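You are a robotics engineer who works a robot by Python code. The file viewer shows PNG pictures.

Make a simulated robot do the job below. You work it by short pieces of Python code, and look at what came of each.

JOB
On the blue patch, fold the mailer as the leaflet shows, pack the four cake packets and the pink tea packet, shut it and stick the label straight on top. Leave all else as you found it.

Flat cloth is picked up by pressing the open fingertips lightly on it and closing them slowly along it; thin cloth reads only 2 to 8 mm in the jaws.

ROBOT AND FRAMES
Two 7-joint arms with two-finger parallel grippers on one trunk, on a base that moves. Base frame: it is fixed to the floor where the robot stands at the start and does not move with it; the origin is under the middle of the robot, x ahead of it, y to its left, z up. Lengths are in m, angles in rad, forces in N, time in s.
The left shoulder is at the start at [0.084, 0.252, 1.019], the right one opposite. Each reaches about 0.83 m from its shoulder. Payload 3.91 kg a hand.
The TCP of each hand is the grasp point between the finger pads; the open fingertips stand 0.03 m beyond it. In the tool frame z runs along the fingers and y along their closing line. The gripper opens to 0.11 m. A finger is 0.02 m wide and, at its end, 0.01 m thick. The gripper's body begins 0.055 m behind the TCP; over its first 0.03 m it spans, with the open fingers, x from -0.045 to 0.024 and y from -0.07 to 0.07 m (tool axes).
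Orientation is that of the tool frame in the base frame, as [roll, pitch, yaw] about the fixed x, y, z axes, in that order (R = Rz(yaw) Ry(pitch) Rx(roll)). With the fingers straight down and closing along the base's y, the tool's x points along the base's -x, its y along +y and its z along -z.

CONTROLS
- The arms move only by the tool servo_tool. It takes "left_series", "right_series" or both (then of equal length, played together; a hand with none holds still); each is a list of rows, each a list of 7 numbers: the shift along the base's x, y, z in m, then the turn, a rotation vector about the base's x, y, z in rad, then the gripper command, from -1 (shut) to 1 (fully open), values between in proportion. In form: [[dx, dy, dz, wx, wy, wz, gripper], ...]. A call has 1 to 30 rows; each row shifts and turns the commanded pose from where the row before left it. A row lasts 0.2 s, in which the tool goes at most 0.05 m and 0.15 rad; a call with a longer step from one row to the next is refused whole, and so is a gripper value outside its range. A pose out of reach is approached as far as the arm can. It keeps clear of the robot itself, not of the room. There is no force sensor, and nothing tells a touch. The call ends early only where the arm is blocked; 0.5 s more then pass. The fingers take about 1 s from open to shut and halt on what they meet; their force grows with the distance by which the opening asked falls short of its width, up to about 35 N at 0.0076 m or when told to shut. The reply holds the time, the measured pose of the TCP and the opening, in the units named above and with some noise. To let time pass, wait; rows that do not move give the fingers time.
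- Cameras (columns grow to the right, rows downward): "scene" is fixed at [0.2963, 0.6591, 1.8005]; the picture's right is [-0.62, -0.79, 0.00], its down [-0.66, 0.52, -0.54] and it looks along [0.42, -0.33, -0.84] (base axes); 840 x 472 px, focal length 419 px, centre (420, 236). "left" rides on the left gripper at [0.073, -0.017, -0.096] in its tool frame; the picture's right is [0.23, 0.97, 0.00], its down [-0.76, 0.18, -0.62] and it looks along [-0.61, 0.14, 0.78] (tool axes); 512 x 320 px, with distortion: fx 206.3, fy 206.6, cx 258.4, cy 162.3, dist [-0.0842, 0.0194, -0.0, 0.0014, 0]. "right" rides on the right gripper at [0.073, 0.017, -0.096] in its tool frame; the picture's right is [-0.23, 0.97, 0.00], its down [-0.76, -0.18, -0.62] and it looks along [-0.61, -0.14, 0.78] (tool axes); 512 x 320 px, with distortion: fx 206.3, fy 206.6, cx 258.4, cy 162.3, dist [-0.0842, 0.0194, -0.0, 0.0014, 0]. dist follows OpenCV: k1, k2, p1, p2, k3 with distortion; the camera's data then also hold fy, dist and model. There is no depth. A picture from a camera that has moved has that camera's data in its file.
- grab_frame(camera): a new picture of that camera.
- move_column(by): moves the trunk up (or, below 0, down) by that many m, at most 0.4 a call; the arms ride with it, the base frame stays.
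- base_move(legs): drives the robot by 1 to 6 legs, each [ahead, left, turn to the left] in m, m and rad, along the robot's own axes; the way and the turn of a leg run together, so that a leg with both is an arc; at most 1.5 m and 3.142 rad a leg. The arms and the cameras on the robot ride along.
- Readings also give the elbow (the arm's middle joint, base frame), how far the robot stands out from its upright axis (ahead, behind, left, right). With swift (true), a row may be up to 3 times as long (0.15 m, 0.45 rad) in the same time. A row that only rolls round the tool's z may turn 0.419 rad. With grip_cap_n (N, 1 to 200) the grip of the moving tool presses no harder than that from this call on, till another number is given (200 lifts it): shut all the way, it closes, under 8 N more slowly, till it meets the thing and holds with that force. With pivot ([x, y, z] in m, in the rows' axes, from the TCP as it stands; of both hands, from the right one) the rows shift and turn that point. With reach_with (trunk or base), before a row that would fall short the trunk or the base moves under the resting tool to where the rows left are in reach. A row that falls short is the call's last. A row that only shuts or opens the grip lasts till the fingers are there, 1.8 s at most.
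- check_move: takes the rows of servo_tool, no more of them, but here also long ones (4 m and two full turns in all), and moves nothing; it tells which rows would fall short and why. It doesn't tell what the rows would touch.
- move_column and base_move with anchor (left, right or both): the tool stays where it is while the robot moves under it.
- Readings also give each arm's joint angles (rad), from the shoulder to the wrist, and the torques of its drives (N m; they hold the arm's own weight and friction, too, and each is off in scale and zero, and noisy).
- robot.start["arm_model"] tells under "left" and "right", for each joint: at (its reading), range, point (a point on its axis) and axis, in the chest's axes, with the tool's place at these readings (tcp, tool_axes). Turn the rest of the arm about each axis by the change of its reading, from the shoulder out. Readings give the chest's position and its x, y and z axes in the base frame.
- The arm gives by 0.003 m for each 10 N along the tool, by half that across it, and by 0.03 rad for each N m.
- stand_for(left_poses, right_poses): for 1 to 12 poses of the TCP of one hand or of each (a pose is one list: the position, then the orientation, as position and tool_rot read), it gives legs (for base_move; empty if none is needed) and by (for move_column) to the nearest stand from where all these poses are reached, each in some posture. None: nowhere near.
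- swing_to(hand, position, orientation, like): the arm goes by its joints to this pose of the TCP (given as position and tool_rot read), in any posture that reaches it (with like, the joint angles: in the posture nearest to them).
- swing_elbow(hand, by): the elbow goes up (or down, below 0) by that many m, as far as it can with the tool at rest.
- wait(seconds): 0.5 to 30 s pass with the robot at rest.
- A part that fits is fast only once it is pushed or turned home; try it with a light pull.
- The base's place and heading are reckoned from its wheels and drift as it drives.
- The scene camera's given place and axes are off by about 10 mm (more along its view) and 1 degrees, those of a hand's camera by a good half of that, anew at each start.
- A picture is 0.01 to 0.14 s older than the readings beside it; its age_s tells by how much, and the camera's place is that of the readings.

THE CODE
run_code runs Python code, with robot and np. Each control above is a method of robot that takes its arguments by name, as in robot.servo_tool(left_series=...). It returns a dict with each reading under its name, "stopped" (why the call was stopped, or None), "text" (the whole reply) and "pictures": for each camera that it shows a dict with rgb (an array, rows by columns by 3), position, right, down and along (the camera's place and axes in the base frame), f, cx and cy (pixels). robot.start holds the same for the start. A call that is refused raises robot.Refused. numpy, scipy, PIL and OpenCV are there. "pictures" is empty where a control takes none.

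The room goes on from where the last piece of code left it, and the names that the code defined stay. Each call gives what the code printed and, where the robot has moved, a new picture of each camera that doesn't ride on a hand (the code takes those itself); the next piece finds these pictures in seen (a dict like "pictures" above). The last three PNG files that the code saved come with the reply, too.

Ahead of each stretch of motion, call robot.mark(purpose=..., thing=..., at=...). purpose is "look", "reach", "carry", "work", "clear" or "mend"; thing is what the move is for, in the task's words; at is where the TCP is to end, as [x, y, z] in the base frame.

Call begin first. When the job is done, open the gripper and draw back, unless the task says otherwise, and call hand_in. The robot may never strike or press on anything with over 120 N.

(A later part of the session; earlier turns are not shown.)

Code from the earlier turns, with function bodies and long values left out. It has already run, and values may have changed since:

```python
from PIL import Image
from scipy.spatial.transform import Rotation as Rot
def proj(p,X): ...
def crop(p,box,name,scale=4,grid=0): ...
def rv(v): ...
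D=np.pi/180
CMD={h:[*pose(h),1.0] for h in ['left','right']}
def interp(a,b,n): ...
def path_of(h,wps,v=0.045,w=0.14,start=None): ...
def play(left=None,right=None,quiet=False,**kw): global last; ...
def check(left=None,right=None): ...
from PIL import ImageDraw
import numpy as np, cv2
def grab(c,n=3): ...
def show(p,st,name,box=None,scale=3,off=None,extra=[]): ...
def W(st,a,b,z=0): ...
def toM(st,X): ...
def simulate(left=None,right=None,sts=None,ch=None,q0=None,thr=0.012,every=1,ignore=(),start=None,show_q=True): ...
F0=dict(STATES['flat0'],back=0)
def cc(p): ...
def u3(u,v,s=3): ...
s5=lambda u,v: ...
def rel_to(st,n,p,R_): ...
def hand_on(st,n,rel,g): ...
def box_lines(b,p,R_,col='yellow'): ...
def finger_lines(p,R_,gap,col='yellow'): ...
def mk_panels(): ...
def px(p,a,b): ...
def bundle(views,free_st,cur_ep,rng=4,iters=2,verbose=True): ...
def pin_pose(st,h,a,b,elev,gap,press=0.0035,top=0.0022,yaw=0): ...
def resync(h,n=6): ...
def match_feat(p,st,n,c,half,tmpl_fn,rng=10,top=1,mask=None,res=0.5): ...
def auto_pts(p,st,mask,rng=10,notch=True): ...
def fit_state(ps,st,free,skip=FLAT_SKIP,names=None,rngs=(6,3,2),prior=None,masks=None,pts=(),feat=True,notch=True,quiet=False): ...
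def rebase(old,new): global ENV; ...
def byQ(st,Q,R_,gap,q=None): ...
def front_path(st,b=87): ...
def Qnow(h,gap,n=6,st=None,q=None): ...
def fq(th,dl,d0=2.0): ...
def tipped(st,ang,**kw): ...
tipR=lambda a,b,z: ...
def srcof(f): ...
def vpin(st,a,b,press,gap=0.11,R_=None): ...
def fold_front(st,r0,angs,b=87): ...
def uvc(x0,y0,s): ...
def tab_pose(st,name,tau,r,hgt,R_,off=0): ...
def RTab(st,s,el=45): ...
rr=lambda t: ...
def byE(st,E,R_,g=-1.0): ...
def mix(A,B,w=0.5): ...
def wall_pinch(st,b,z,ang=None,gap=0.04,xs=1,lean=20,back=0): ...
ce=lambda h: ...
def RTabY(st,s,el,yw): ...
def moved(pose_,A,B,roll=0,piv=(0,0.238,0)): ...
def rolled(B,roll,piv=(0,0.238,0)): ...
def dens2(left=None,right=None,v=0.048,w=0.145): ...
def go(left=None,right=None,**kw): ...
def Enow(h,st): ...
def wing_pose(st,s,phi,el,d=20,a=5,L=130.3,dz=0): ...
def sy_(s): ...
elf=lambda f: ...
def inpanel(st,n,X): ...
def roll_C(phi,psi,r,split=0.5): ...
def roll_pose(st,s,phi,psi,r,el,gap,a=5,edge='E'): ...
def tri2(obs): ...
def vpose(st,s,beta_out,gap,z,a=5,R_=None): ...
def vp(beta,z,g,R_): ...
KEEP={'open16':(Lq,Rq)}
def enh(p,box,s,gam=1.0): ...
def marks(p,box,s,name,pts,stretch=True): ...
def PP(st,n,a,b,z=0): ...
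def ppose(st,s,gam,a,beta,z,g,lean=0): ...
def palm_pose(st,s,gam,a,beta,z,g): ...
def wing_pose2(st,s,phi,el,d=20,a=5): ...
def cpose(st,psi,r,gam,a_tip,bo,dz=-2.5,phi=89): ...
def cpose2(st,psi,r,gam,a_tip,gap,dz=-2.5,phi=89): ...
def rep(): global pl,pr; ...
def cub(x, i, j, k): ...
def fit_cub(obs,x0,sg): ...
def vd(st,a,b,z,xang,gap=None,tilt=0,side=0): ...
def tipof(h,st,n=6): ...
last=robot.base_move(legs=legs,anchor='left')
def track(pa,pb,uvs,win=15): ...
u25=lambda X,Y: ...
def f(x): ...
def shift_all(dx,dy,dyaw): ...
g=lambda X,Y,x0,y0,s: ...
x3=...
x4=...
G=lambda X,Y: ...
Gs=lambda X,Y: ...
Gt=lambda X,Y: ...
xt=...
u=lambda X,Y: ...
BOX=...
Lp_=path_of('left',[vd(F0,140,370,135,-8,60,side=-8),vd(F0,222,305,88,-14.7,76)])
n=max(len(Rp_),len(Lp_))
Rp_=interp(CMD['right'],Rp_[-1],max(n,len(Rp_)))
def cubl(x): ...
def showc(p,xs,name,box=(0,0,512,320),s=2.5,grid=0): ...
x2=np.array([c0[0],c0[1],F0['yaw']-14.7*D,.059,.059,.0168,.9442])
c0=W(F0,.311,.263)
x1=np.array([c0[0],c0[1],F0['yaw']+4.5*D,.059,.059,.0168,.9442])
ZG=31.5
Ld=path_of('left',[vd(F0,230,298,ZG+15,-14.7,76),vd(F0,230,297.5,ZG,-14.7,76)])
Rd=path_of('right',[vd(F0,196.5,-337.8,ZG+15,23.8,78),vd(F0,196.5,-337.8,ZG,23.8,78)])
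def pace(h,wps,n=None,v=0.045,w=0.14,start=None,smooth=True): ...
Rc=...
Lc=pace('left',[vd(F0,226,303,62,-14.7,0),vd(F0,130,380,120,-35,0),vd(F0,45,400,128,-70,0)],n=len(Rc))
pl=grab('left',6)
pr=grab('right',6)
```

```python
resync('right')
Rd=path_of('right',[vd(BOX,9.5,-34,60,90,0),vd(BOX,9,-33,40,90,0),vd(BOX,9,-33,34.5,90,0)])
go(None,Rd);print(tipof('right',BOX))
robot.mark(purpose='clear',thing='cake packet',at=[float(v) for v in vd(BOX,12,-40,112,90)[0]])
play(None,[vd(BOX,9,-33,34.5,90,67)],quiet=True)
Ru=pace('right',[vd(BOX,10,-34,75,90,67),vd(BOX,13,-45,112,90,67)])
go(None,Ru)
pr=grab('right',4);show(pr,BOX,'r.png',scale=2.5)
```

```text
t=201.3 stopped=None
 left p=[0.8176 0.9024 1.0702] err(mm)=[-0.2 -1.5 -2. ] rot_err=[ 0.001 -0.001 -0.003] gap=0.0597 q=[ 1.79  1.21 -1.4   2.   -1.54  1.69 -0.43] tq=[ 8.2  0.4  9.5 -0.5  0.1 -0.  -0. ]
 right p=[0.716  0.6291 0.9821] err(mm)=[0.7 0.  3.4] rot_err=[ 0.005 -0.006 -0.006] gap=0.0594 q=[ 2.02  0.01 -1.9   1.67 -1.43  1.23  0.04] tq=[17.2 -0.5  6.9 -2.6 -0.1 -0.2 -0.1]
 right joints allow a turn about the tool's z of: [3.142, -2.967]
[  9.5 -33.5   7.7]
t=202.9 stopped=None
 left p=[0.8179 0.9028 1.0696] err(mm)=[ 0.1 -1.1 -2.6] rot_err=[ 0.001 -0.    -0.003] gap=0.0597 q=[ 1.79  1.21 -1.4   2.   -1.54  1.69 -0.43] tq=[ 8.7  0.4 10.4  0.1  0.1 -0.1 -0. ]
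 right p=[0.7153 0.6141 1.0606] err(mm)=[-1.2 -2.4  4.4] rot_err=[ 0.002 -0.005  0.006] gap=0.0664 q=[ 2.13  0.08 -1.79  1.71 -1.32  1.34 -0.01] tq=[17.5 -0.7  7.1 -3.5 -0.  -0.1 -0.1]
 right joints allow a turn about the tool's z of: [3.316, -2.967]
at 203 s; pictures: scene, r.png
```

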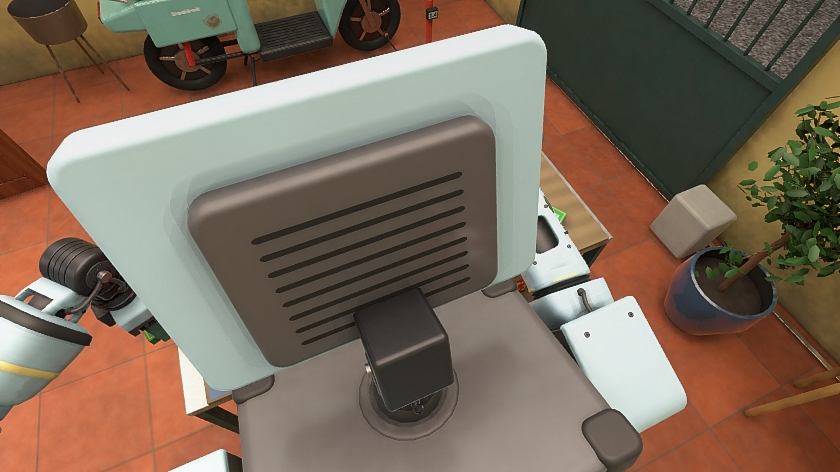

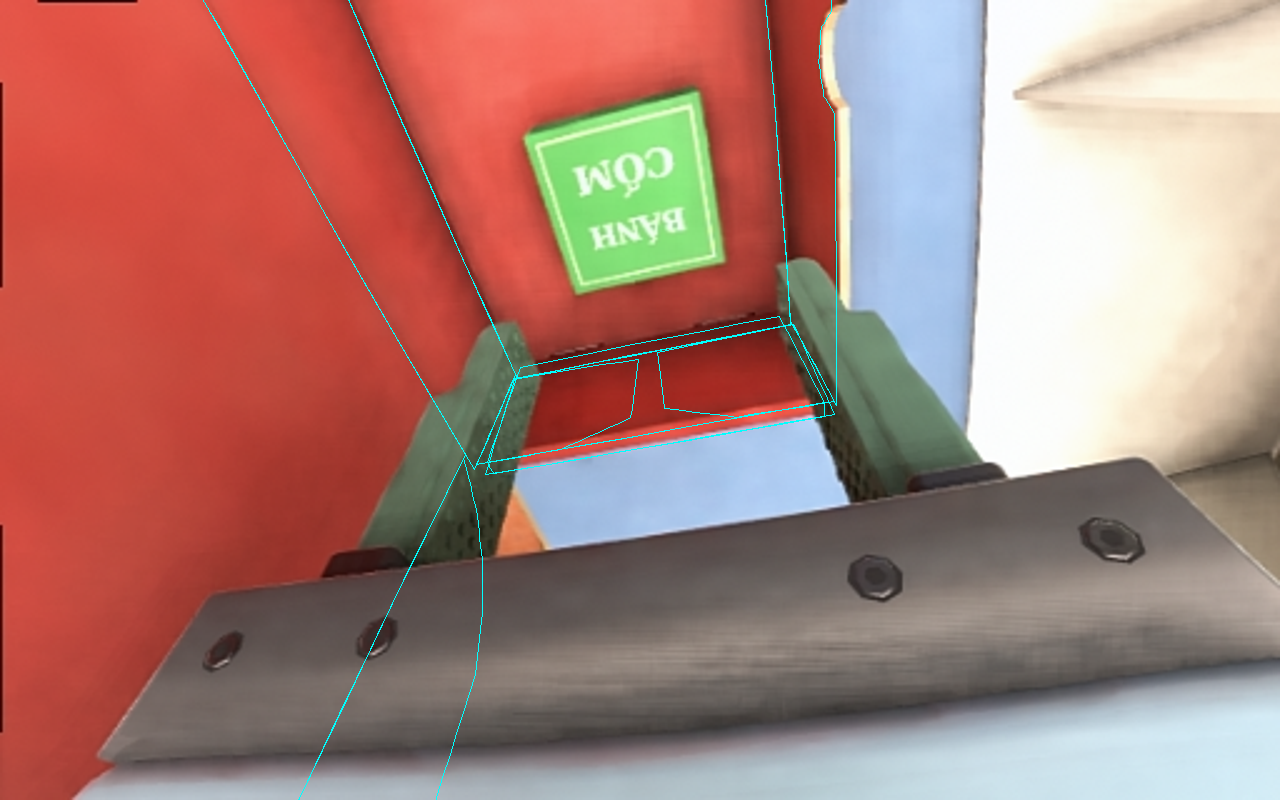

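```python
Rc=pace('right',[vd(BOX,22,-140,125,70,70),vd(F0,30,-250,135,0,76),vd(F0,13,-461,118,-58.3,76)])
Lc=pace('left',[vd(BOX,20,140,124,-84,0),vd(BOX,11,38,112,-90,0)],n=len(Rc))
simulate(Lc,Rc,BOX,thr=0.04);print(len(Rc))
robot.mark(purpose='carry',thing='cake packet',at=[float(v) for v in vd(BOX,9,33,34,90)[0]])
go(Lc,Rc)
pl=grab('left',6);pr=grab('right',6)
def inbox(a,b,z,L=.059,Wd=.059,H=.0168,yaw=0): 
    c=W(BOX,a/1000,b/1000);return np.array([c[0],c[1],BOX['yaw']+yaw*D,L,Wd,H,.9442+z/1000])
showc(pr,[x4],'r.png');show(pl,BOX,'l.png',scale=2.5);showc(pl,[inbox(9,-33,2.2)],'l2.png');KEEP['lab2']=pr
```

```text
('left', 'body', 'earL') 24.3 mm @15
   ('left', 'body', 'lid') 21.4 mm @18
   ('left', 'body', 'tuck') 24.2 mm @18
   ('left', 'fingers', 'ftL') 29.4 mm @13
   ('left', 'fingers', 'inL') 24.1 mm @14
   ('left', 'fingers', 'outL') 24.5 mm @13
   ('left', 'fingers', 'spL') 24.1 mm @14
   ('right', 'body', 'earR') 24.8 mm @0
   ('right', 'body', 'lid') 24.8 mm @0
   ('right', 'body', 'tuck') 27.4 mm @0
   ('right', 'fingers', 'btR') 32.8 mm @0
   ('right', 'fingers', 'front') 24.4 mm @0
   ('right', 'fingers', 'ftR') 27.0 mm @0
   ('right', 'fingers', 'inR') 23.0 mm @0
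   ('right', 'fingers', 'outR') 25.1 mm @0
   ('right', 'fingers', 'printer') 19.3 mm @17
   ('right', 'fingers', 'spR') 23.0 mm @0
left q end [ 1.79  0.67 -1.44  2.11 -1.55  1.67 -0.12] margin [1.17 1.07 1.12 0.36 1.31 0.31 2.59] elbow [-0.057  0.478  0.27 ]
right q end [ 2.48  1.5  -2.16  1.86 -1.52  1.61  1.37] margin [0.48 0.58 0.41 0.4  1.35 0.4  1.63] elbow [-0.285 -0.54   0.296]
19
t=207.7 stopped=None
 left p=[0.7338 0.6973 1.0548] err(mm)=[ 0.  -0.4 -1.4] rot_err=[ 0.    -0.003 -0.002] gap=0.0597 q=[ 1.8   0.67 -1.45  2.11 -1.56  1.67 -0.12] tq=[10.4 -0.2  9.1  0.   0.  -0.1  0. ]
 right p=[0.578  0.0748 1.0646] err(mm)=[-0.1 -1.5  2.4] rot_err=[0.003 0.004 0.001] gap=0.0757 q=[ 2.44  1.49 -2.1   1.86 -1.51  1.62  1.37] tq=[  9.4 -10.3   7.3  -1.6  -0.   -0.2  -0.2]
 left joints allow a turn about the tool's z of: [2.793, -3.142] | right joints allow a turn about the tool's z of: [1.571, -4.363]
at 208 s; pictures: scene, r.png, l.png, l2.png
```

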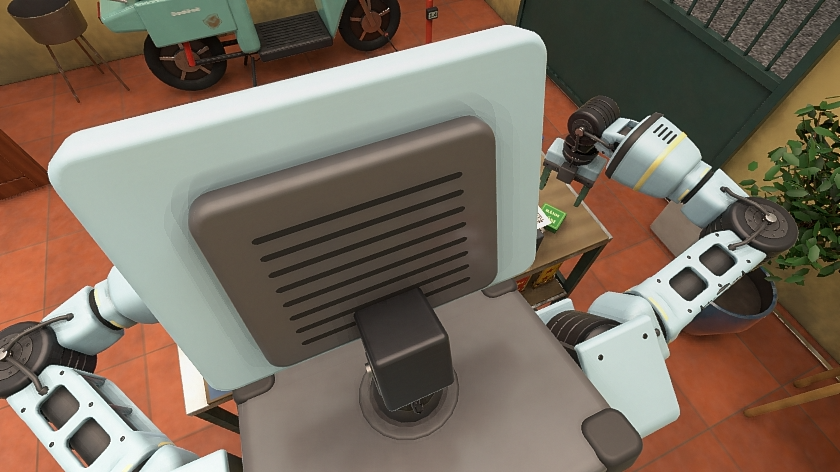

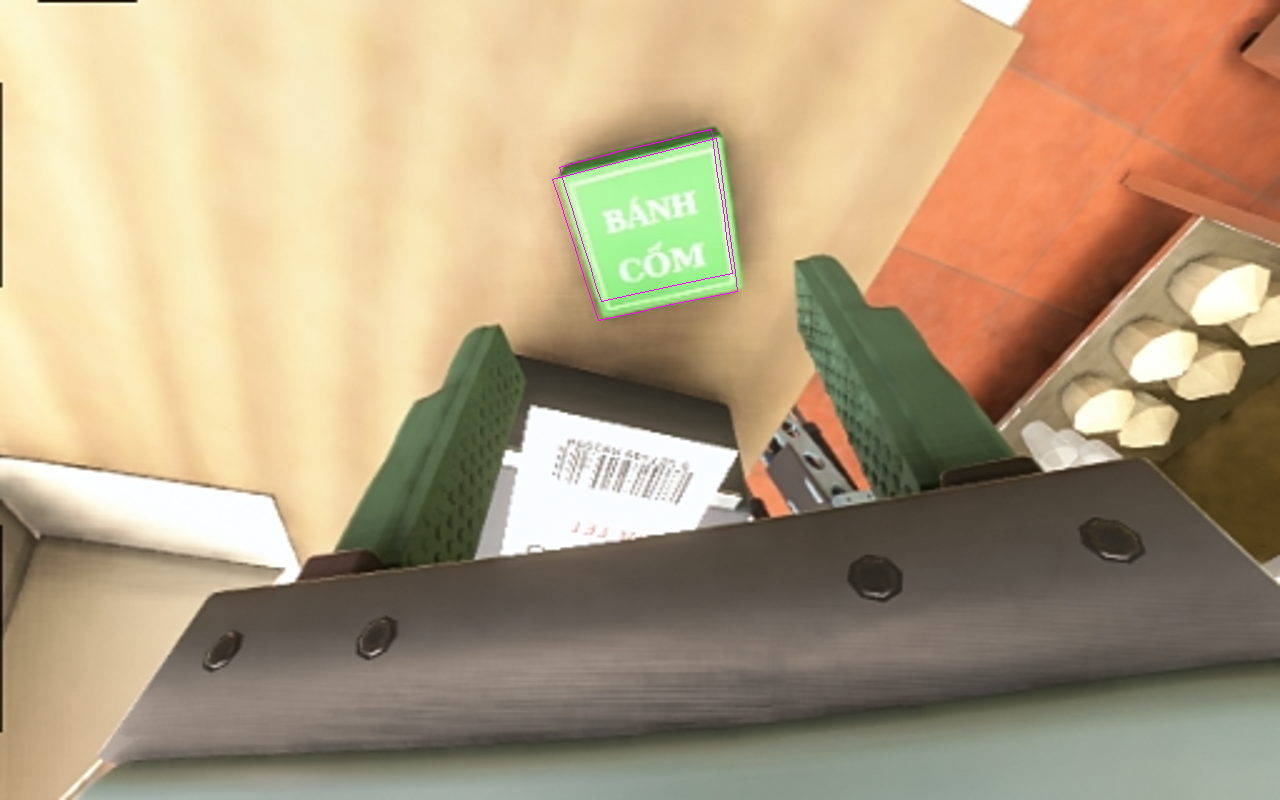

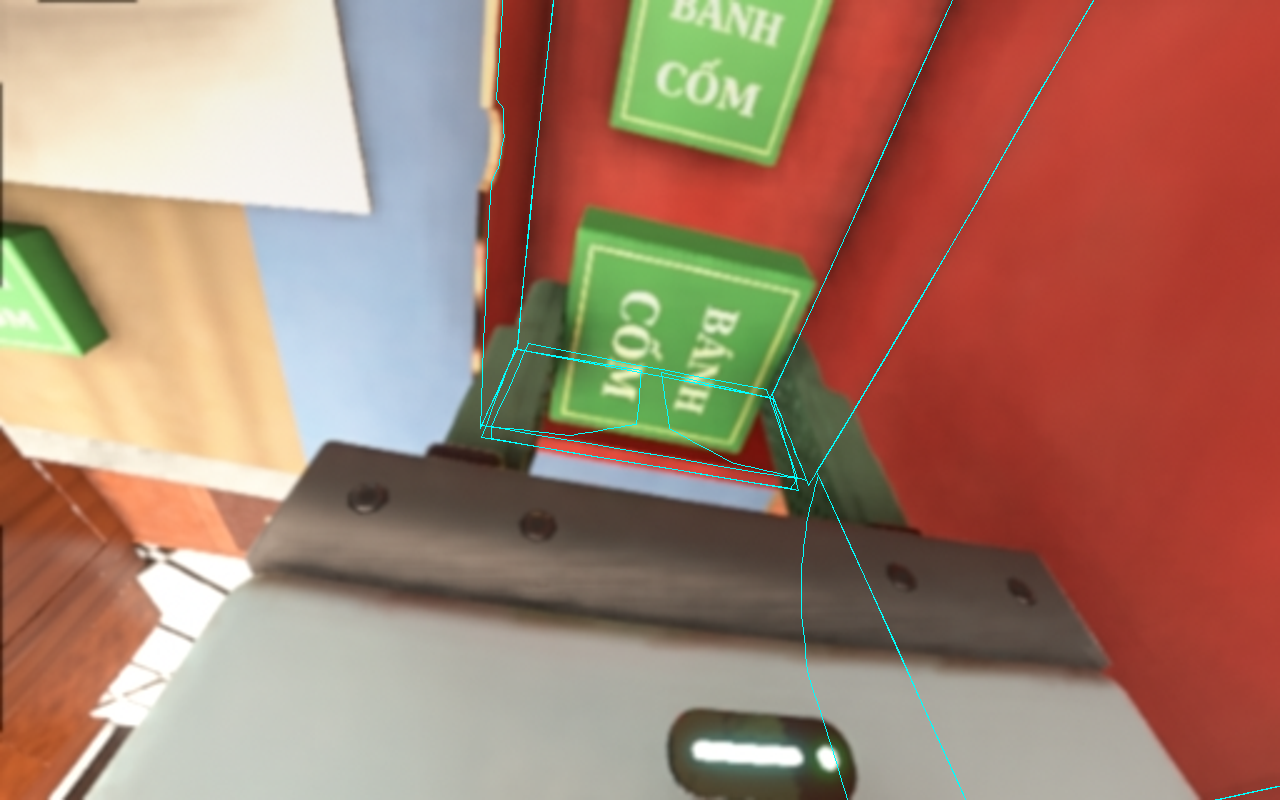

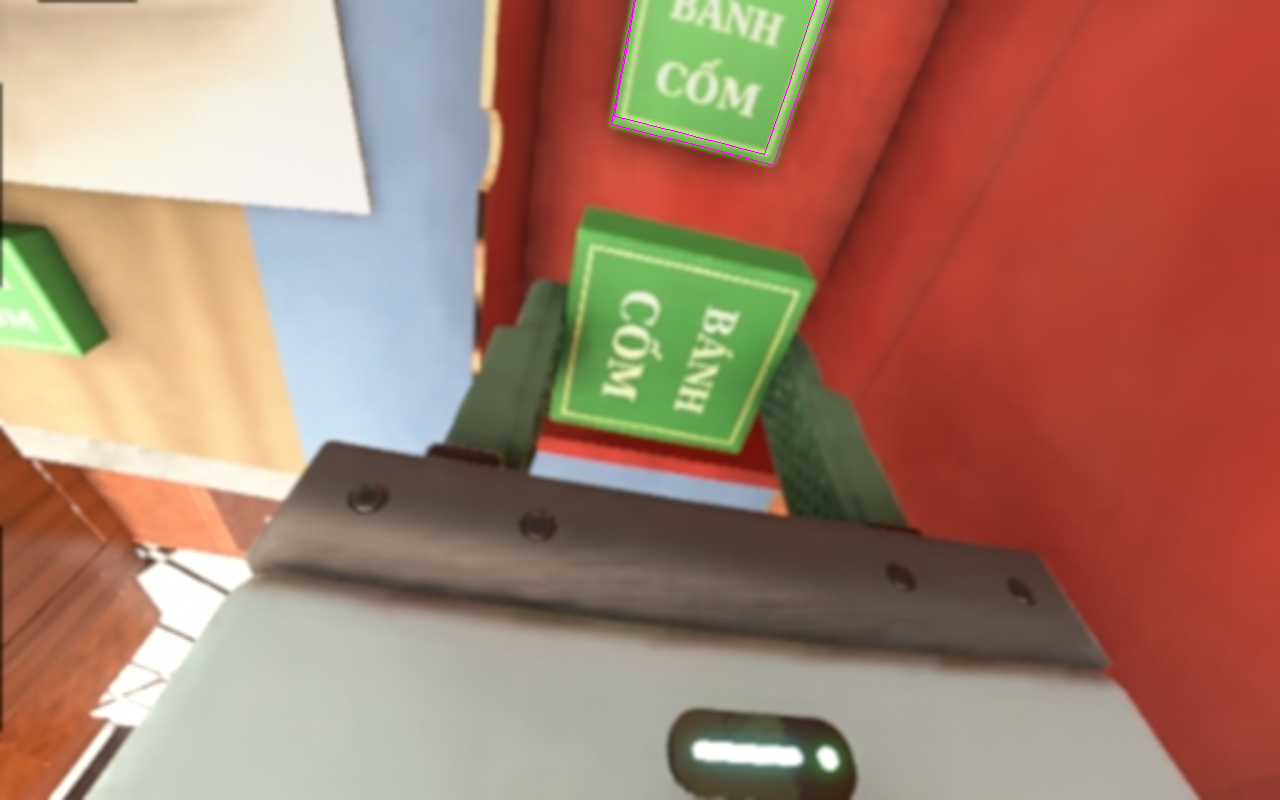

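```python
resync('left');resync('right')
Ld=[vd(BOX,10,35,75,-90,0),vd(BOX,9.5,33,45,-90,0),vd(BOX,9,32.5,33.5,-90,0)]
Rd=[vd(F0,11.5,-461.5,80,-58.3,76),vd(F0,10.5,-459.5,45,-58.3,76),vd(F0,10.5,-459.5,ZG,-58.3,76)]
simulate(Ld,Rd,BOX,thr=0.02,show_q=False)
go(Ld,Rd,quiet=True);print(tipof('left',BOX),tipof('right',F0))
robot.mark(purpose='reach',thing='cake packet',at=[float(v) for v in Rd[-1][0]])
play([vd(BOX,9,32.5,33.5,-90,67)],[vd(F0,10.5,-459.5,ZG,-58.3,0)])
```

```text
('left', 'body', 'lid') 11.5 mm @2
   ('left', 'fingers', 'base') 2.5 mm @2
   ('left', 'fingers', 'table') 3.5 mm @2
   ('right', 'body', 'printer') 15.5 mm @2
   ('right', 'fingers', 'printer') 14.7 mm @2
   ('right', 'fingers', 'table') 1.5 mm @2
[10.1 32.4  3.8] [  10.5 -460.1   -0.2]
t=210.8 stopped=None
 left p=[0.7301 0.6916 0.9768] err(mm)=[-0.4 -1.2 -0.9] rot_err=[ 0.002 -0.004 -0.002] gap=0.0666 q=[ 1.68  0.66 -1.56  2.1  -1.74  1.56 -0.12] tq=[10.5  0.5  9.6  1.   0.  -0.  -0.1]
 right p=[0.577  0.0773 0.9759] err(mm)=[ 0.9 -1.1  0.2] rot_err=[-0.001 -0.004  0.001] gap=0.0597 q=[ 2.25  1.49 -2.17  1.86 -1.6   1.37  1.39] tq=[ 9.3 -7.4  7.5 -1.1 -0.1 -0.2 -0.2]
 left joints allow a turn about the tool's z of: [2.793, -3.142] | right joints allow a turn about the tool's z of: [1.571, -4.363]
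at 211 s; pictures: scene
```

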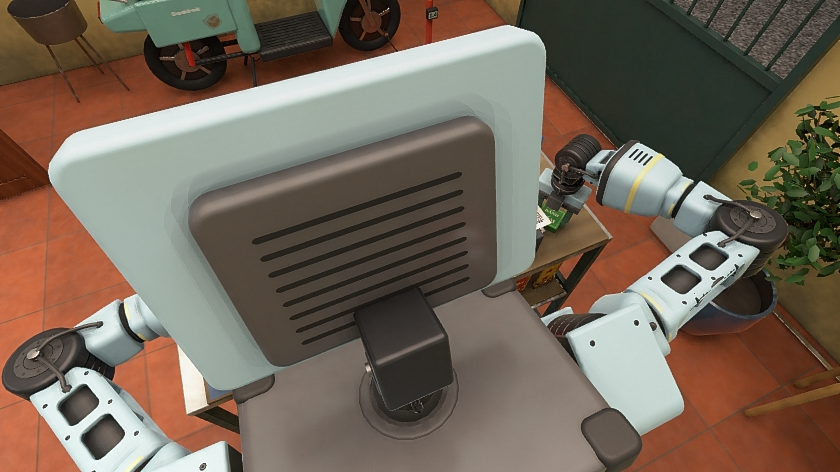

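```python
Rc=pace('right',[vd(F0,16,-474,60,-58.3,0),vd(F0,20,-474,128,-50,0),vd(F0,30,-380,140,-20,0),vd(F0,35,-200,138,40,0),vd(BOX,18,-130,124,84,0),vd(BOX,11,-40,112,90,0)])
Lc=pace('left',[vd(BOX,10,34,75,-90,67),vd(BOX,13,45,115,-88,67),vd(BOX,35,140,128,-55,70),vd(F0,150,360,120,20,78),vd(F0,285,295,78,88,78,side=-7,tilt=-8)])
n=max(len(Rc),len(Lc));print(len(Rc),len(Lc))
Rc=pace('right',[vd(F0,16,-474,60,-58.3,0),vd(F0,20,-474,128,-50,0),vd(F0,30,-380,140,-20,0),vd(F0,35,-200,138,40,0),vd(BOX,18,-130,124,84,0),vd(BOX,11,-40,112,90,0)],n=n)
simulate(Lc,Rc,BOX,thr=0.035);print(check(Lc,Rc))
```

```text
22 25
   ('left', 'body', 'earL') 31.2 mm @3
   ('left', 'body', 'lid') 16.8 mm @0
   ('left', 'body', 'tuck') 23.4 mm @0
   ('left', 'fingers', 'back') 32.2 mm @0
   ('left', 'fingers', 'front') 11.9 mm @0
   ('left', 'fingers', 'ftL') 29.8 mm @3
   ('left', 'fingers', 'inL') 26.7 mm @3
   ('left', 'fingers', 'lid') 32.1 mm @0
   ('left', 'fingers', 'outL') 26.8 mm @3
   ('left', 'fingers', 'spL') 26.7 mm @3
   ('right', 'body', 'earR') 23.9 mm @23
   ('right', 'body', 'lid') 21.4 mm @24
   ('right', 'body', 'tuck') 24.2 mm @24
   ('right', 'fingers', 'ftR') 32.1 mm @22
   ('right', 'fingers', 'inR') 26.8 mm @23
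   ('right', 'fingers', 'outR') 27.6 mm @22
   ('right', 'fingers', 'printer') 33.3 mm @4
   ('right', 'fingers', 'spR') 26.8 mm @23
left q end [ 1.76  0.48 -1.43  0.92 -1.61  1.44  1.95] margin [1.13 0.89 1.06 0.4  1.23 0.32 1.05] elbow [-0.029  0.423  0.257]
right q end [ 2.11  0.06 -1.78  1.69 -1.32  1.35 -0.  ] margin [0.56 0.46 0.44 0.42 1.3  0.37 1.68] elbow [-0.012 -0.2    0.361]
every row is in reach
at 211 s; pictures: scene
```

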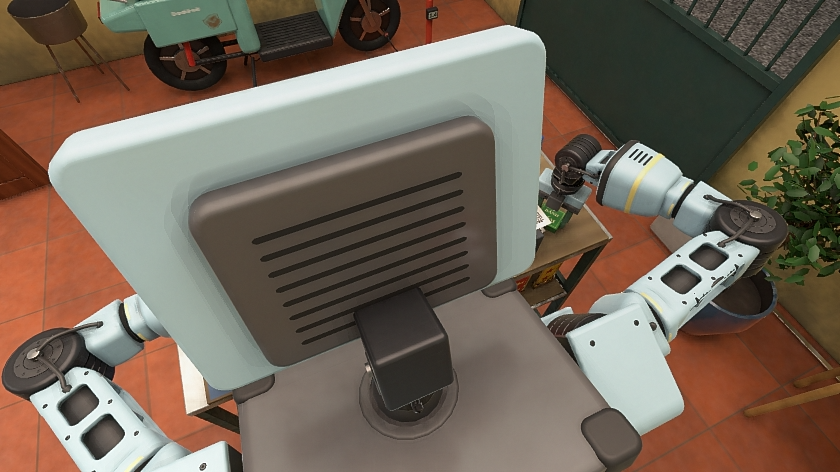

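```python
robot.mark(purpose='carry',thing='cake packet',at=[float(v) for v in vd(BOX,9,-33,51,90)[0]])
go(Lc,Rc)
pl=grab('left',6);pr=grab('right',6)
showc(pl,[x1],'l.png');showc(pr,[inbox(9,-33,2.2),inbox(9,32,2.2)],'r.png');print(toM(F0,last['left_elbow']))
```

```text
t=216.9 stopped=None
 left p=[1.0244 0.7421 1.0205] err(mm)=[-0.8 -1.8 -1.7] rot_err=[-0.002 -0.003 -0.003] gap=0.0779 q=[ 1.75  0.48 -1.42  0.92 -1.62  1.44  1.95] tq=[14.3  0.5  7.6  0.6  0.2 -0.1 -0.1]
 right p=[0.7122 0.6197 1.0592] err(mm)=[-3.5 -2.1  3. ] rot_err=[ 0.008 -0.002 -0.003] gap=0.0597 q=[ 2.09  0.08 -1.75  1.72 -1.35  1.37  0.02] tq=[17.3 -0.   7.4 -3.  -0.1 -0.2 -0.1]
 left joints allow a turn about the tool's z of: [4.887, -1.047] | right joints allow a turn about the tool's z of: [3.316, -2.967]
[-0.0304  0.4194  0.2549]
at 217 s; pictures: scene, l.png, r.png
```

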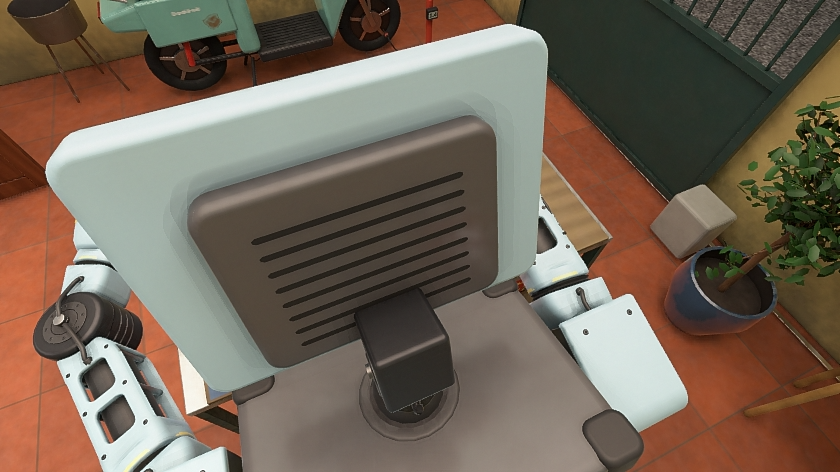

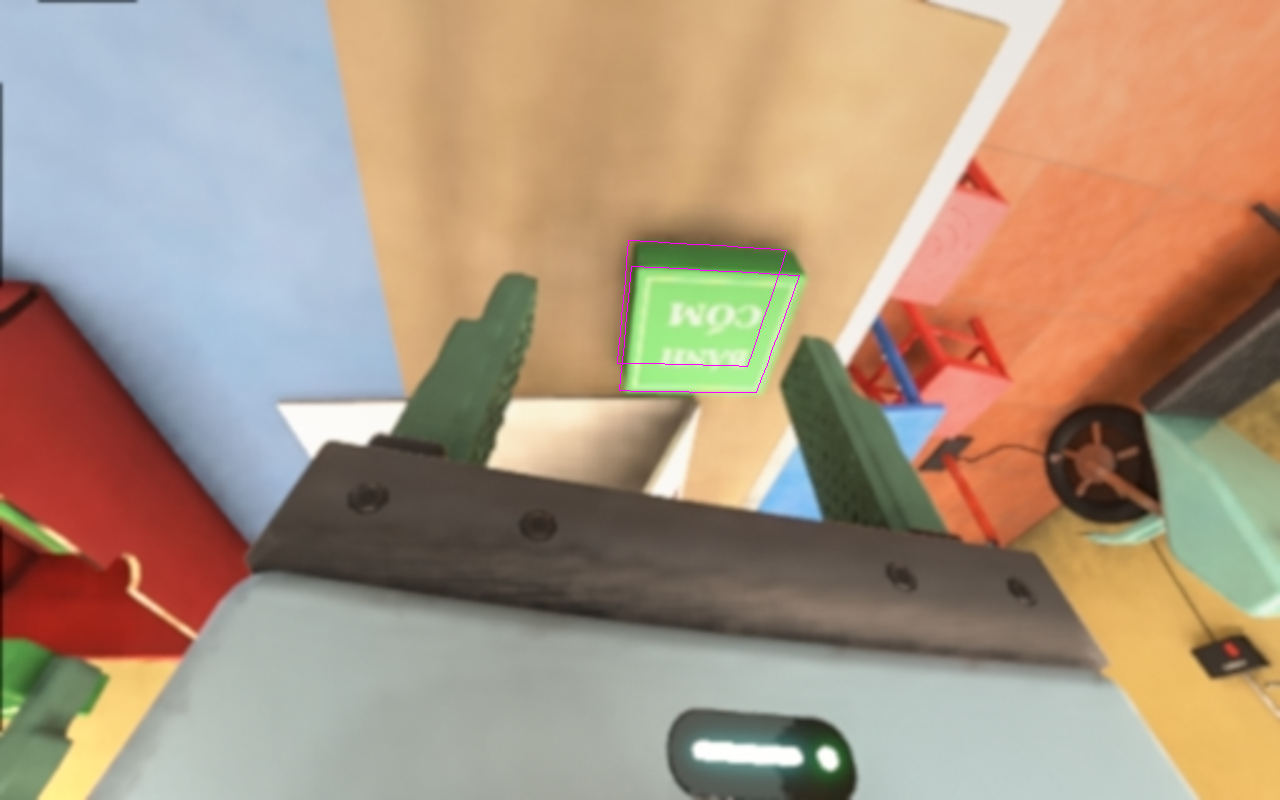

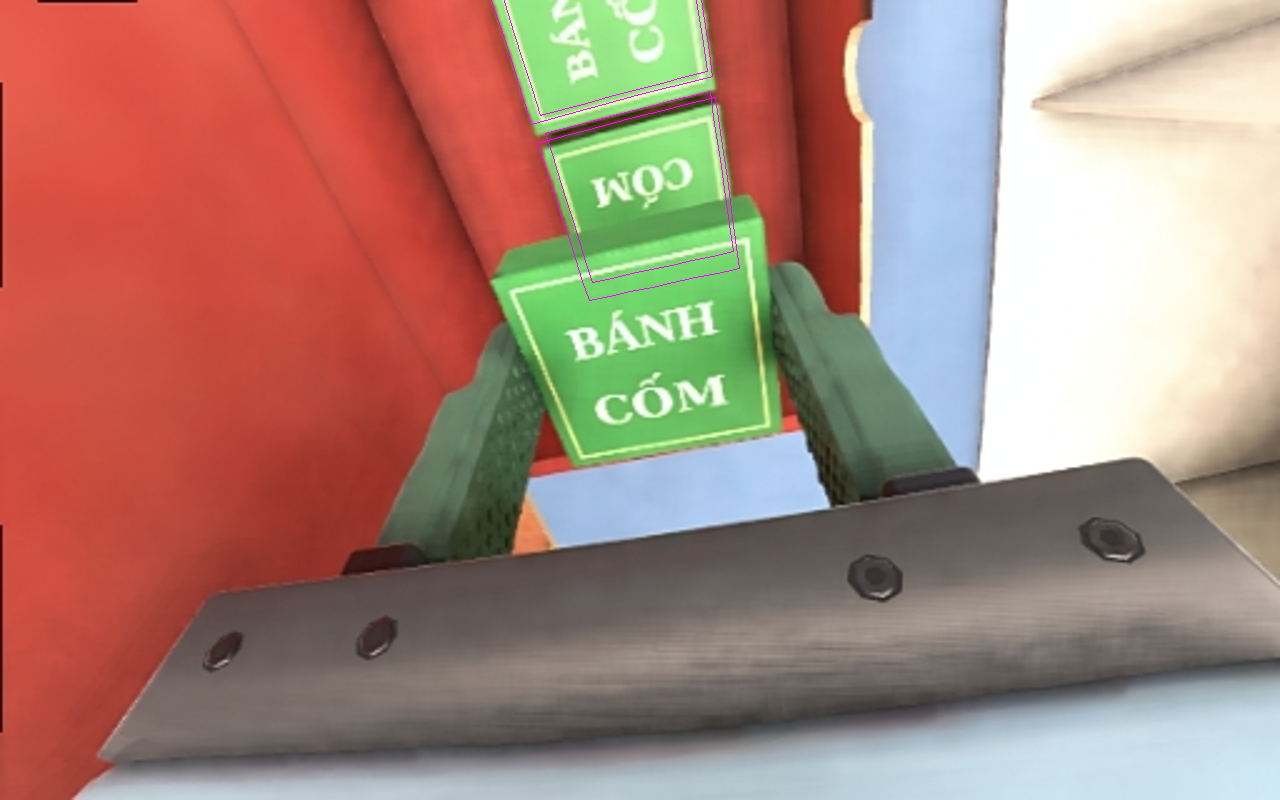

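```python
resync('left');resync('right')
def bytip(st,a,b,z,*args,**kw):
    p=vd(st,a,b,z,*args,**kw);p[0]=p[0]-p[1]@np.array([0,0,.03]);return p
Ld=[bytip(F0,311,280,36,93,74,side=-5.5,tilt=-7),bytip(F0,314.5,269,17,94.5,73,side=-5,tilt=-7),bytip(F0,315,268,5.5,94.5,73,side=-5,tilt=-7)]
Rd=[vd(BOX,10,-34,85,90,0),vd(BOX,9.5,-33,60,90,0),vd(BOX,9.5,-32.8,50.7,90,0)]
simulate(Ld,Rd,BOX,thr=0.04);print(check(Ld,Rd))
```

```text
('left', 'body', 'stand') 27.1 mm @2
   ('left', 'fingers', 'table') 0.9 mm @2
   ('left', 'upper', 'earL') 33.9 mm @2
   ('right', 'body', 'lid') 13.6 mm @2
   ('right', 'body', 'tuck') 23.2 mm @0
   ('right', 'fingers', 'base') 19.7 mm @2
   ('right', 'fingers', 'table') 20.7 mm @2
left q end [ 1.72  0.25 -1.44  0.53 -1.63  1.39  1.91] margin [1.21 0.65 1.12 0.49 1.23 0.57 1.08] elbow [-0.009  0.347  0.244]
right q end [ 1.99  0.02 -1.84  1.67 -1.45  1.29  0.03] margin [0.93 0.42 0.72 0.84 1.42 0.67 2.97] elbow [-0.005 -0.189  0.322]
every row is in reach
at 217 s; pictures: scene
```

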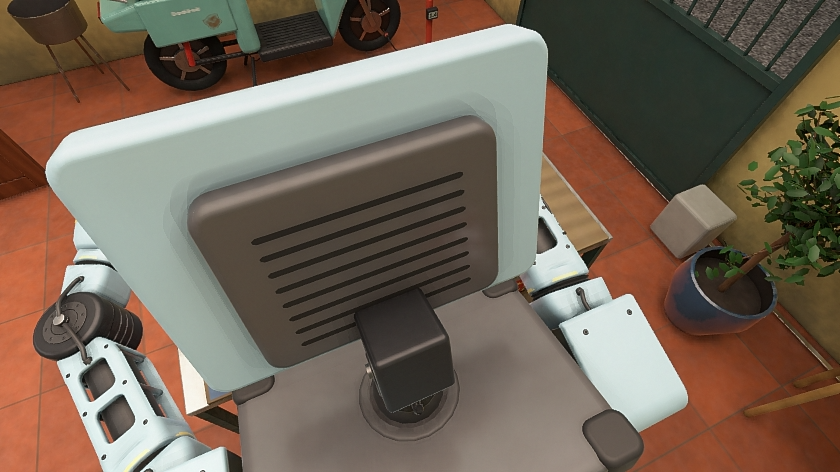

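```python
go(Ld,Rd,quiet=True);print(tipof('left',F0),tipof('right',BOX),toM(F0,last['left_elbow']))
robot.mark(purpose='reach',thing='cake packet',at=[float(v) for v in Ld[-1][0]])
pl=grab('left',4);showc(pl,[x1],'l.png')
play([[Ld[-1][0],Ld[-1][1],-1.0]],[vd(BOX,9.5,-32.8,50.7,90,67)])
pl=grab('left',4);showc(pl,[x1],'l2.png')
```

```text
[314.5 268.5   5.9] [ 10.5 -29.8  22.2] [-0.0082  0.3499  0.2442]
t=220.0 stopped=None
 left p=[1.044  0.7133 0.9787] err(mm)=[-1.8 -1.2 -0.7] rot_err=[0.007 0.002 0.001] gap=0.0604 q=[ 1.72  0.25 -1.44  0.54 -1.63  1.4   1.92] tq=[15.5  0.7  5.1  1.3  0.1 -0.1 -0.1]
 right p=[0.7182 0.6307 0.9958] err(mm)=[2.3 1.6 0.9] rot_err=[ 0.001  0.003 -0.003] gap=0.0664 q=[ 2.    0.01 -1.85  1.66 -1.43  1.28  0.02] tq=[17.7 -1.   7.3 -2.1  0.  -0.1 -0.2]
 left joints allow a turn about the tool's z of: [4.887, -1.047] | right joints allow a turn about the tool's z of: [3.142, -2.967]
at 220 s; pictures: scene, l.png, l2.png
```

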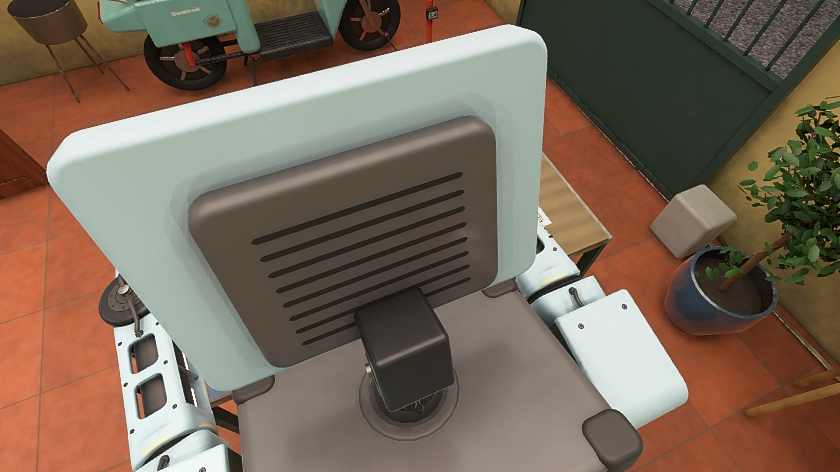

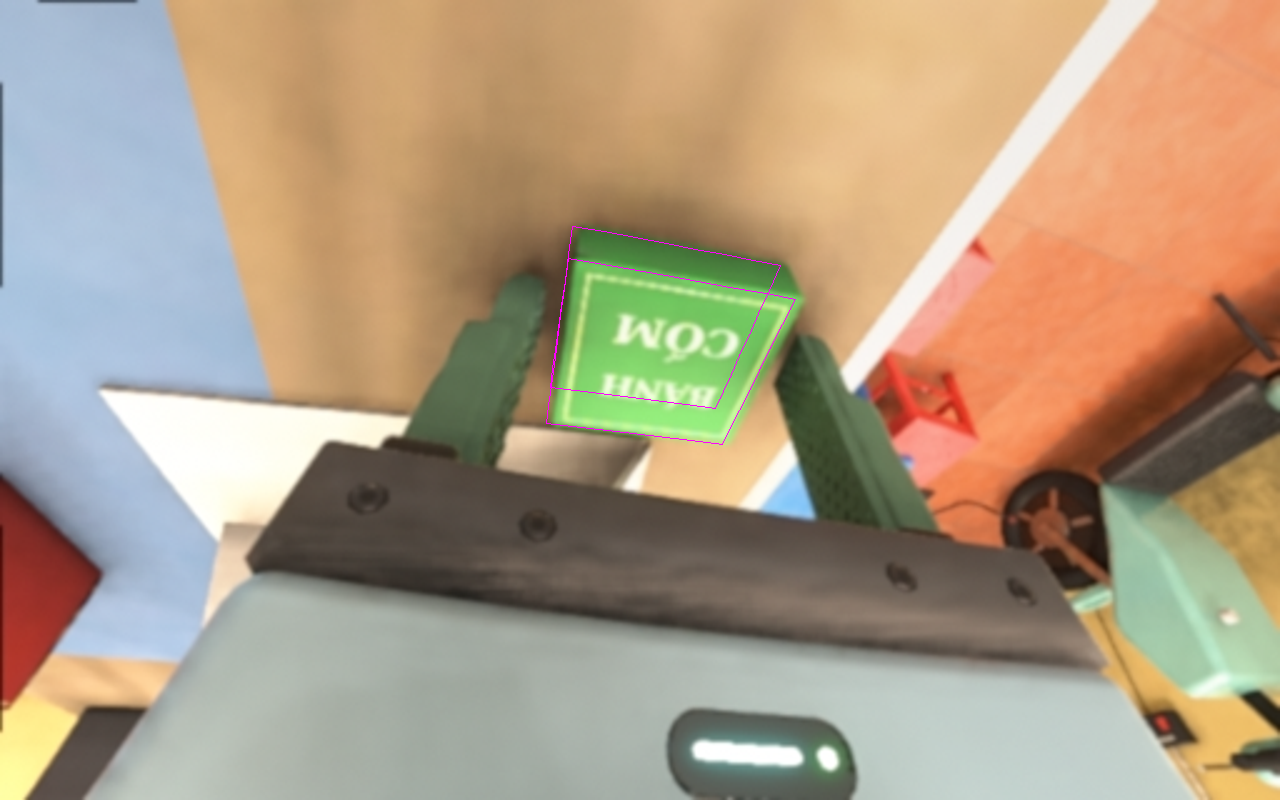

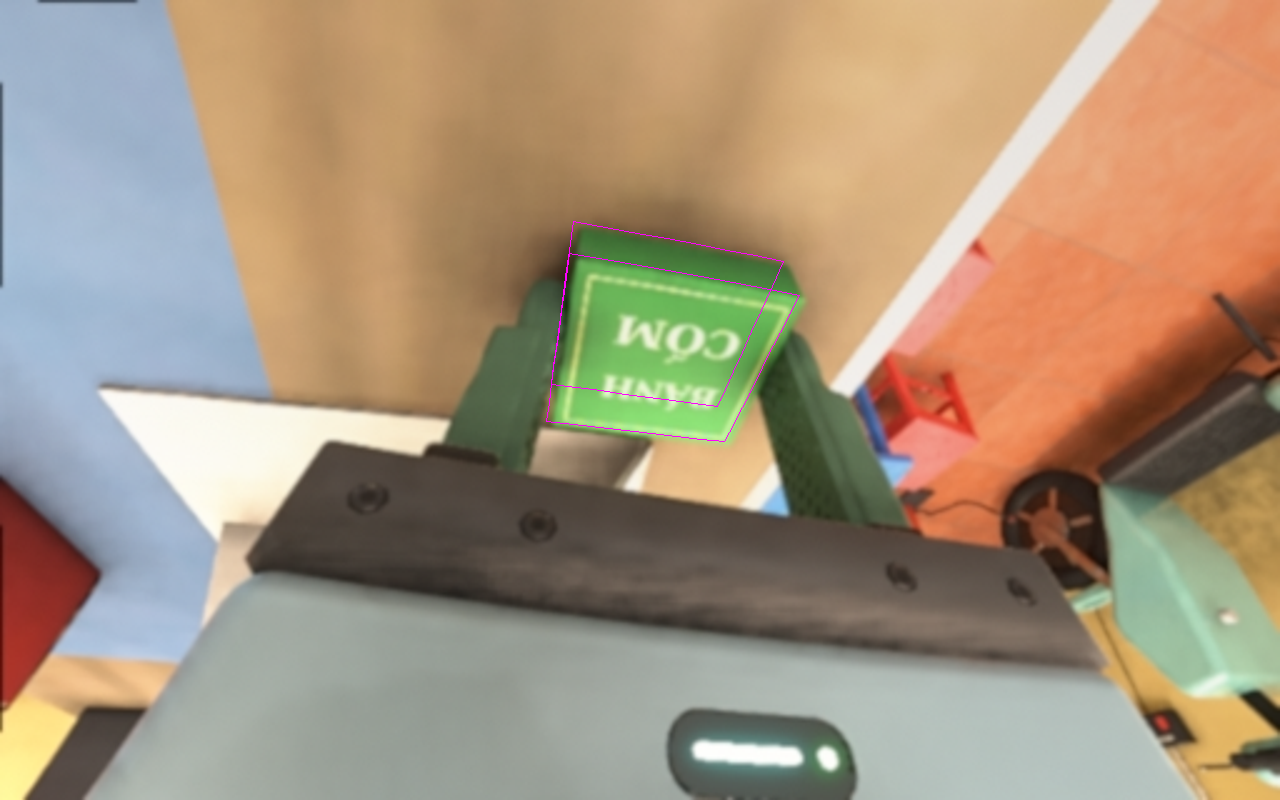

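```python
Lc=pace('left',[bytip(F0,308,276,30,94.5,0,side=-5,tilt=-7),bytip(F0,265,315,65,80,0,side=-4,tilt=-7)],n=3)
Rc=pace('right',[vd(BOX,10.5,-33,85,90,67),vd(BOX,13,-45,115,90,67)],n=3)
robot.mark(purpose='carry',thing='cake packet',at=[float(v) for v in vd(BOX,9,32,51,-90)[0]])
go(Lc,Rc)
pl=grab('left',6);pr=grab('right',6)
crop(pl,(200,70,340,200),'l.png',7,grid=10);showc(pr,[inbox(9,-33,19),inbox(9,31,2.2)],'r.png')
```

```text
t=221.0 stopped=None
 left p=[1.006  0.774  1.0377] err(mm)=[-4.2  1.7 -1.2] rot_err=[-0.002  0.002  0.002] gap=0.0604 q=[ 1.78  0.56 -1.42  1.   -1.58  1.54  1.83] tq=[14.8  0.1  8.7  0.   0.3 -0.1  0. ]
 right p=[0.718  0.6177 1.0594] err(mm)=[1.5 1.2 0.2] rot_err=[ 0.001  0.003 -0.001] gap=0.0664 q=[ 2.09  0.08 -1.76  1.69 -1.34  1.38 -0.01] tq=[18.  -0.2  7.3 -2.6  0.  -0.1 -0.1]
 left joints allow a turn about the tool's z of: [4.712, -1.047] | right joints allow a turn about the tool's z of: [3.316, -2.967]
at 221 s; pictures: scene, l.png, r.png
```

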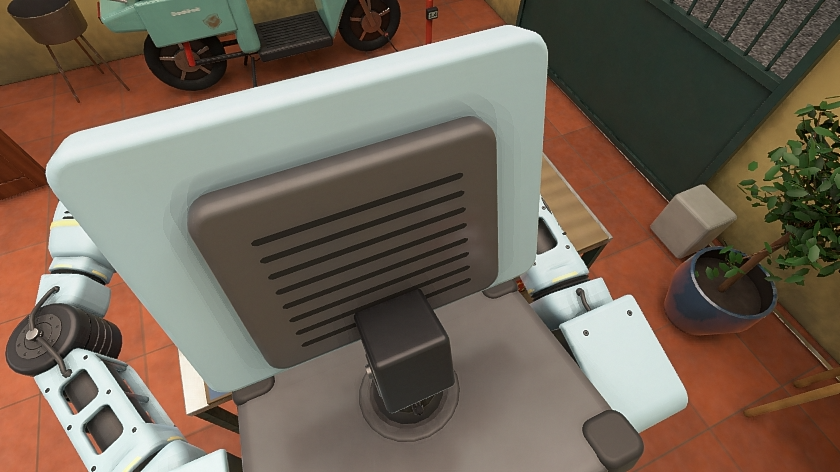

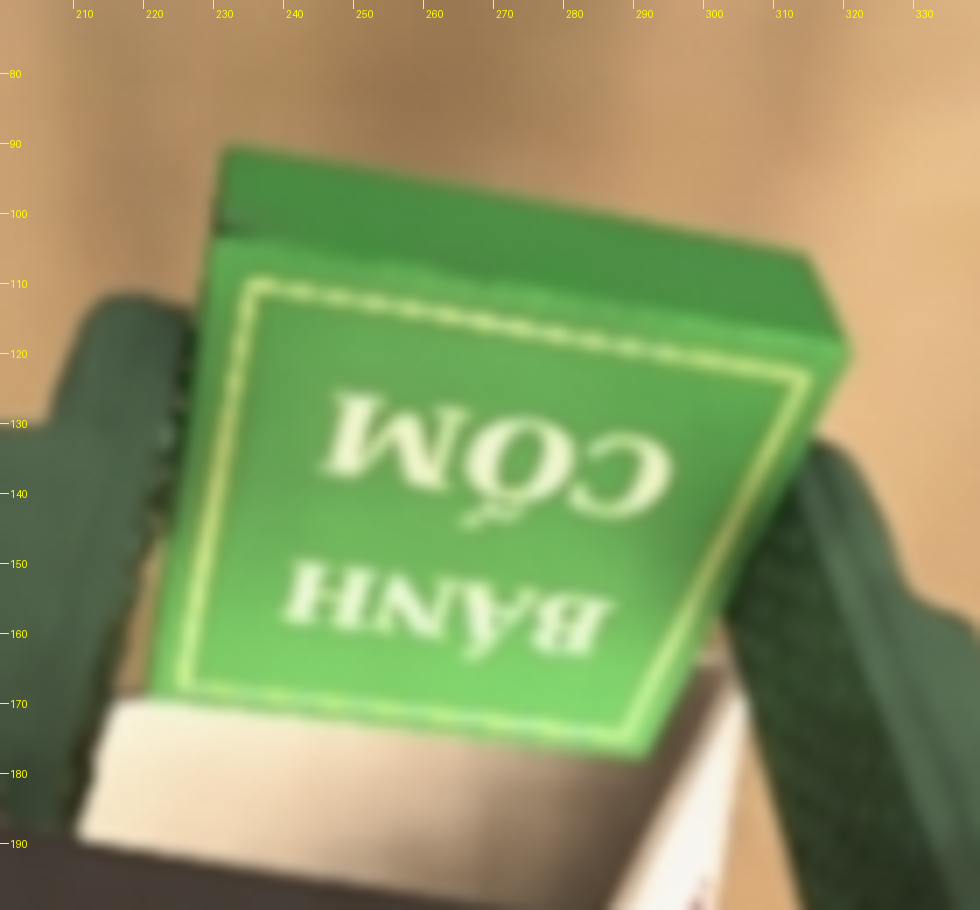

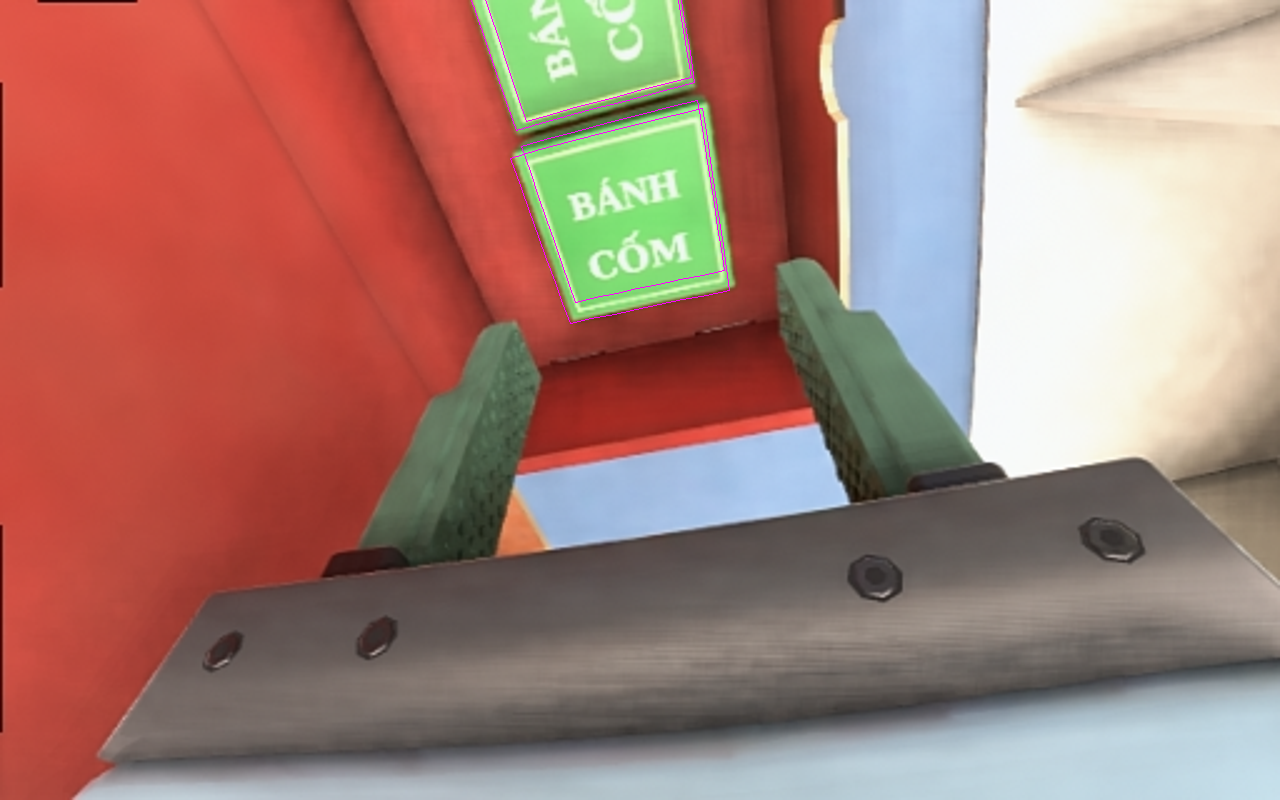

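```python
Lw=[bytip(F0,150,365,95,20,0,side=-5,tilt=-7),bytip(BOX,35,145,100,-55,0,side=-5,tilt=-7),bytip(BOX,9,32,88,-90,0,side=-5,tilt=-7)]
Rw=[vd(BOX,22,-140,125,72,67,tilt=4),vd(F0,50,-230,135,10,70,tilt=15),vd(F0,150,-375,125,-40,70,tilt=25),bytip(F0,293,-458,52,-59,70,tilt=28)]
n=max(len(pace('left',Lw)),len(pace('right',Rw)));print(n)
Lc=pace('left',Lw,n=n);Rc=pace('right',Rw,n=n)
simulate(Lc,Rc,BOX,thr=0.035);print(check(Lc,Rc))
```

```text
22
   ('left', 'body', 'lid') 27.6 mm @21
   ('left', 'body', 'tuck') 31.0 mm @21
   ('left', 'fingers', 'ftL') 33.5 mm @18
   ('left', 'fingers', 'inL') 29.3 mm @18
   ('left', 'fingers', 'outL') 30.1 mm @18
   ('left', 'fingers', 'spL') 29.3 mm @18
   ('right', 'body', 'earR') 24.9 mm @0
   ('right', 'body', 'lid') 24.9 mm @0
   ('right', 'body', 'tuck') 27.6 mm @0
   ('right', 'fingers', 'btR') 33.9 mm @0
   ('right', 'fingers', 'front') 26.7 mm @0
   ('right', 'fingers', 'ftR') 28.9 mm @0
   ('right', 'fingers', 'inR') 24.9 mm @0
   ('right', 'fingers', 'outR') 27.0 mm @0
   ('right', 'fingers', 'printer') 31.9 mm @11
   ('right', 'fingers', 'spR') 24.9 mm @0
left q end [ 1.78  0.56 -1.42  2.   -1.5   1.83 -0.11] margin [1.18 0.96 1.14 0.51 1.3  0.18 1.29] elbow [-0.038  0.445  0.266]
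right q end [ 1.98  0.69 -2.01  0.94 -1.76  1.22  1.37] margin [0.69 0.61 0.53 0.3  1.   0.64 1.53] elbow [-0.062 -0.401  0.305]
every row is in reach
at 221 s; pictures: scene
```

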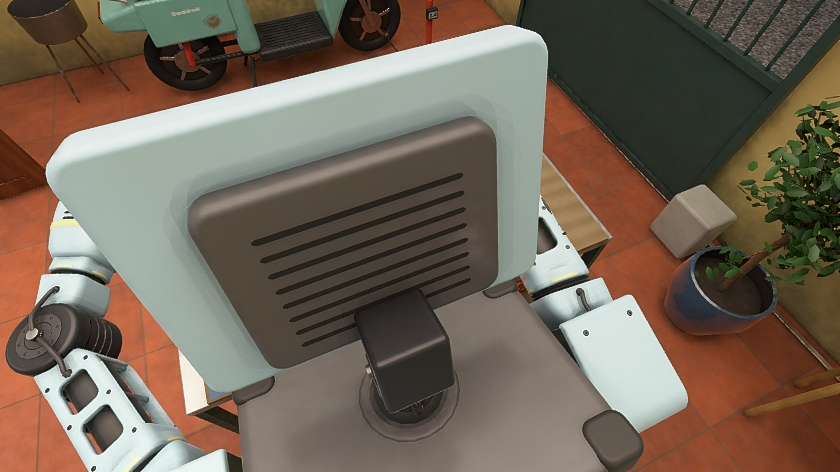

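```python
go(Lc,Rc)
pl=grab('left',6);pr=grab('right',6)
showc(pl,[inbox(9,-33,19),inbox(9,31,2.2)],'l.png');showc(pr,[xt],'r.png')
```

```text
t=226.5 stopped=None
 left p=[0.7308 0.6869 1.0606] err(mm)=[-1.3 -1.2 -1.3] rot_err=[-0.002 -0.004  0.003] gap=0.0604 q=[ 1.87  0.57 -1.52  2.01 -1.46  1.74 -0.11] tq=[11.6  0.  10.4 -0.8  0.2  0.1  0. ]
 right p=[0.85   0.0242 1.0237] err(mm)=[ 3.6 -0.7  1. ] rot_err=[-0.002  0.001 -0.002] gap=0.0696 q=[ 1.97  0.67 -2.    0.91 -1.76  1.22  1.35] tq=[21.7 -3.2  5.  -3.4 -0.5 -0.3 -0.2]
 left joints allow a turn about the tool's z of: [2.793, -3.142] | right joints allow a turn about the tool's z of: [1.571, -4.363]
at 227 s; pictures: scene, l.png, r.png
```

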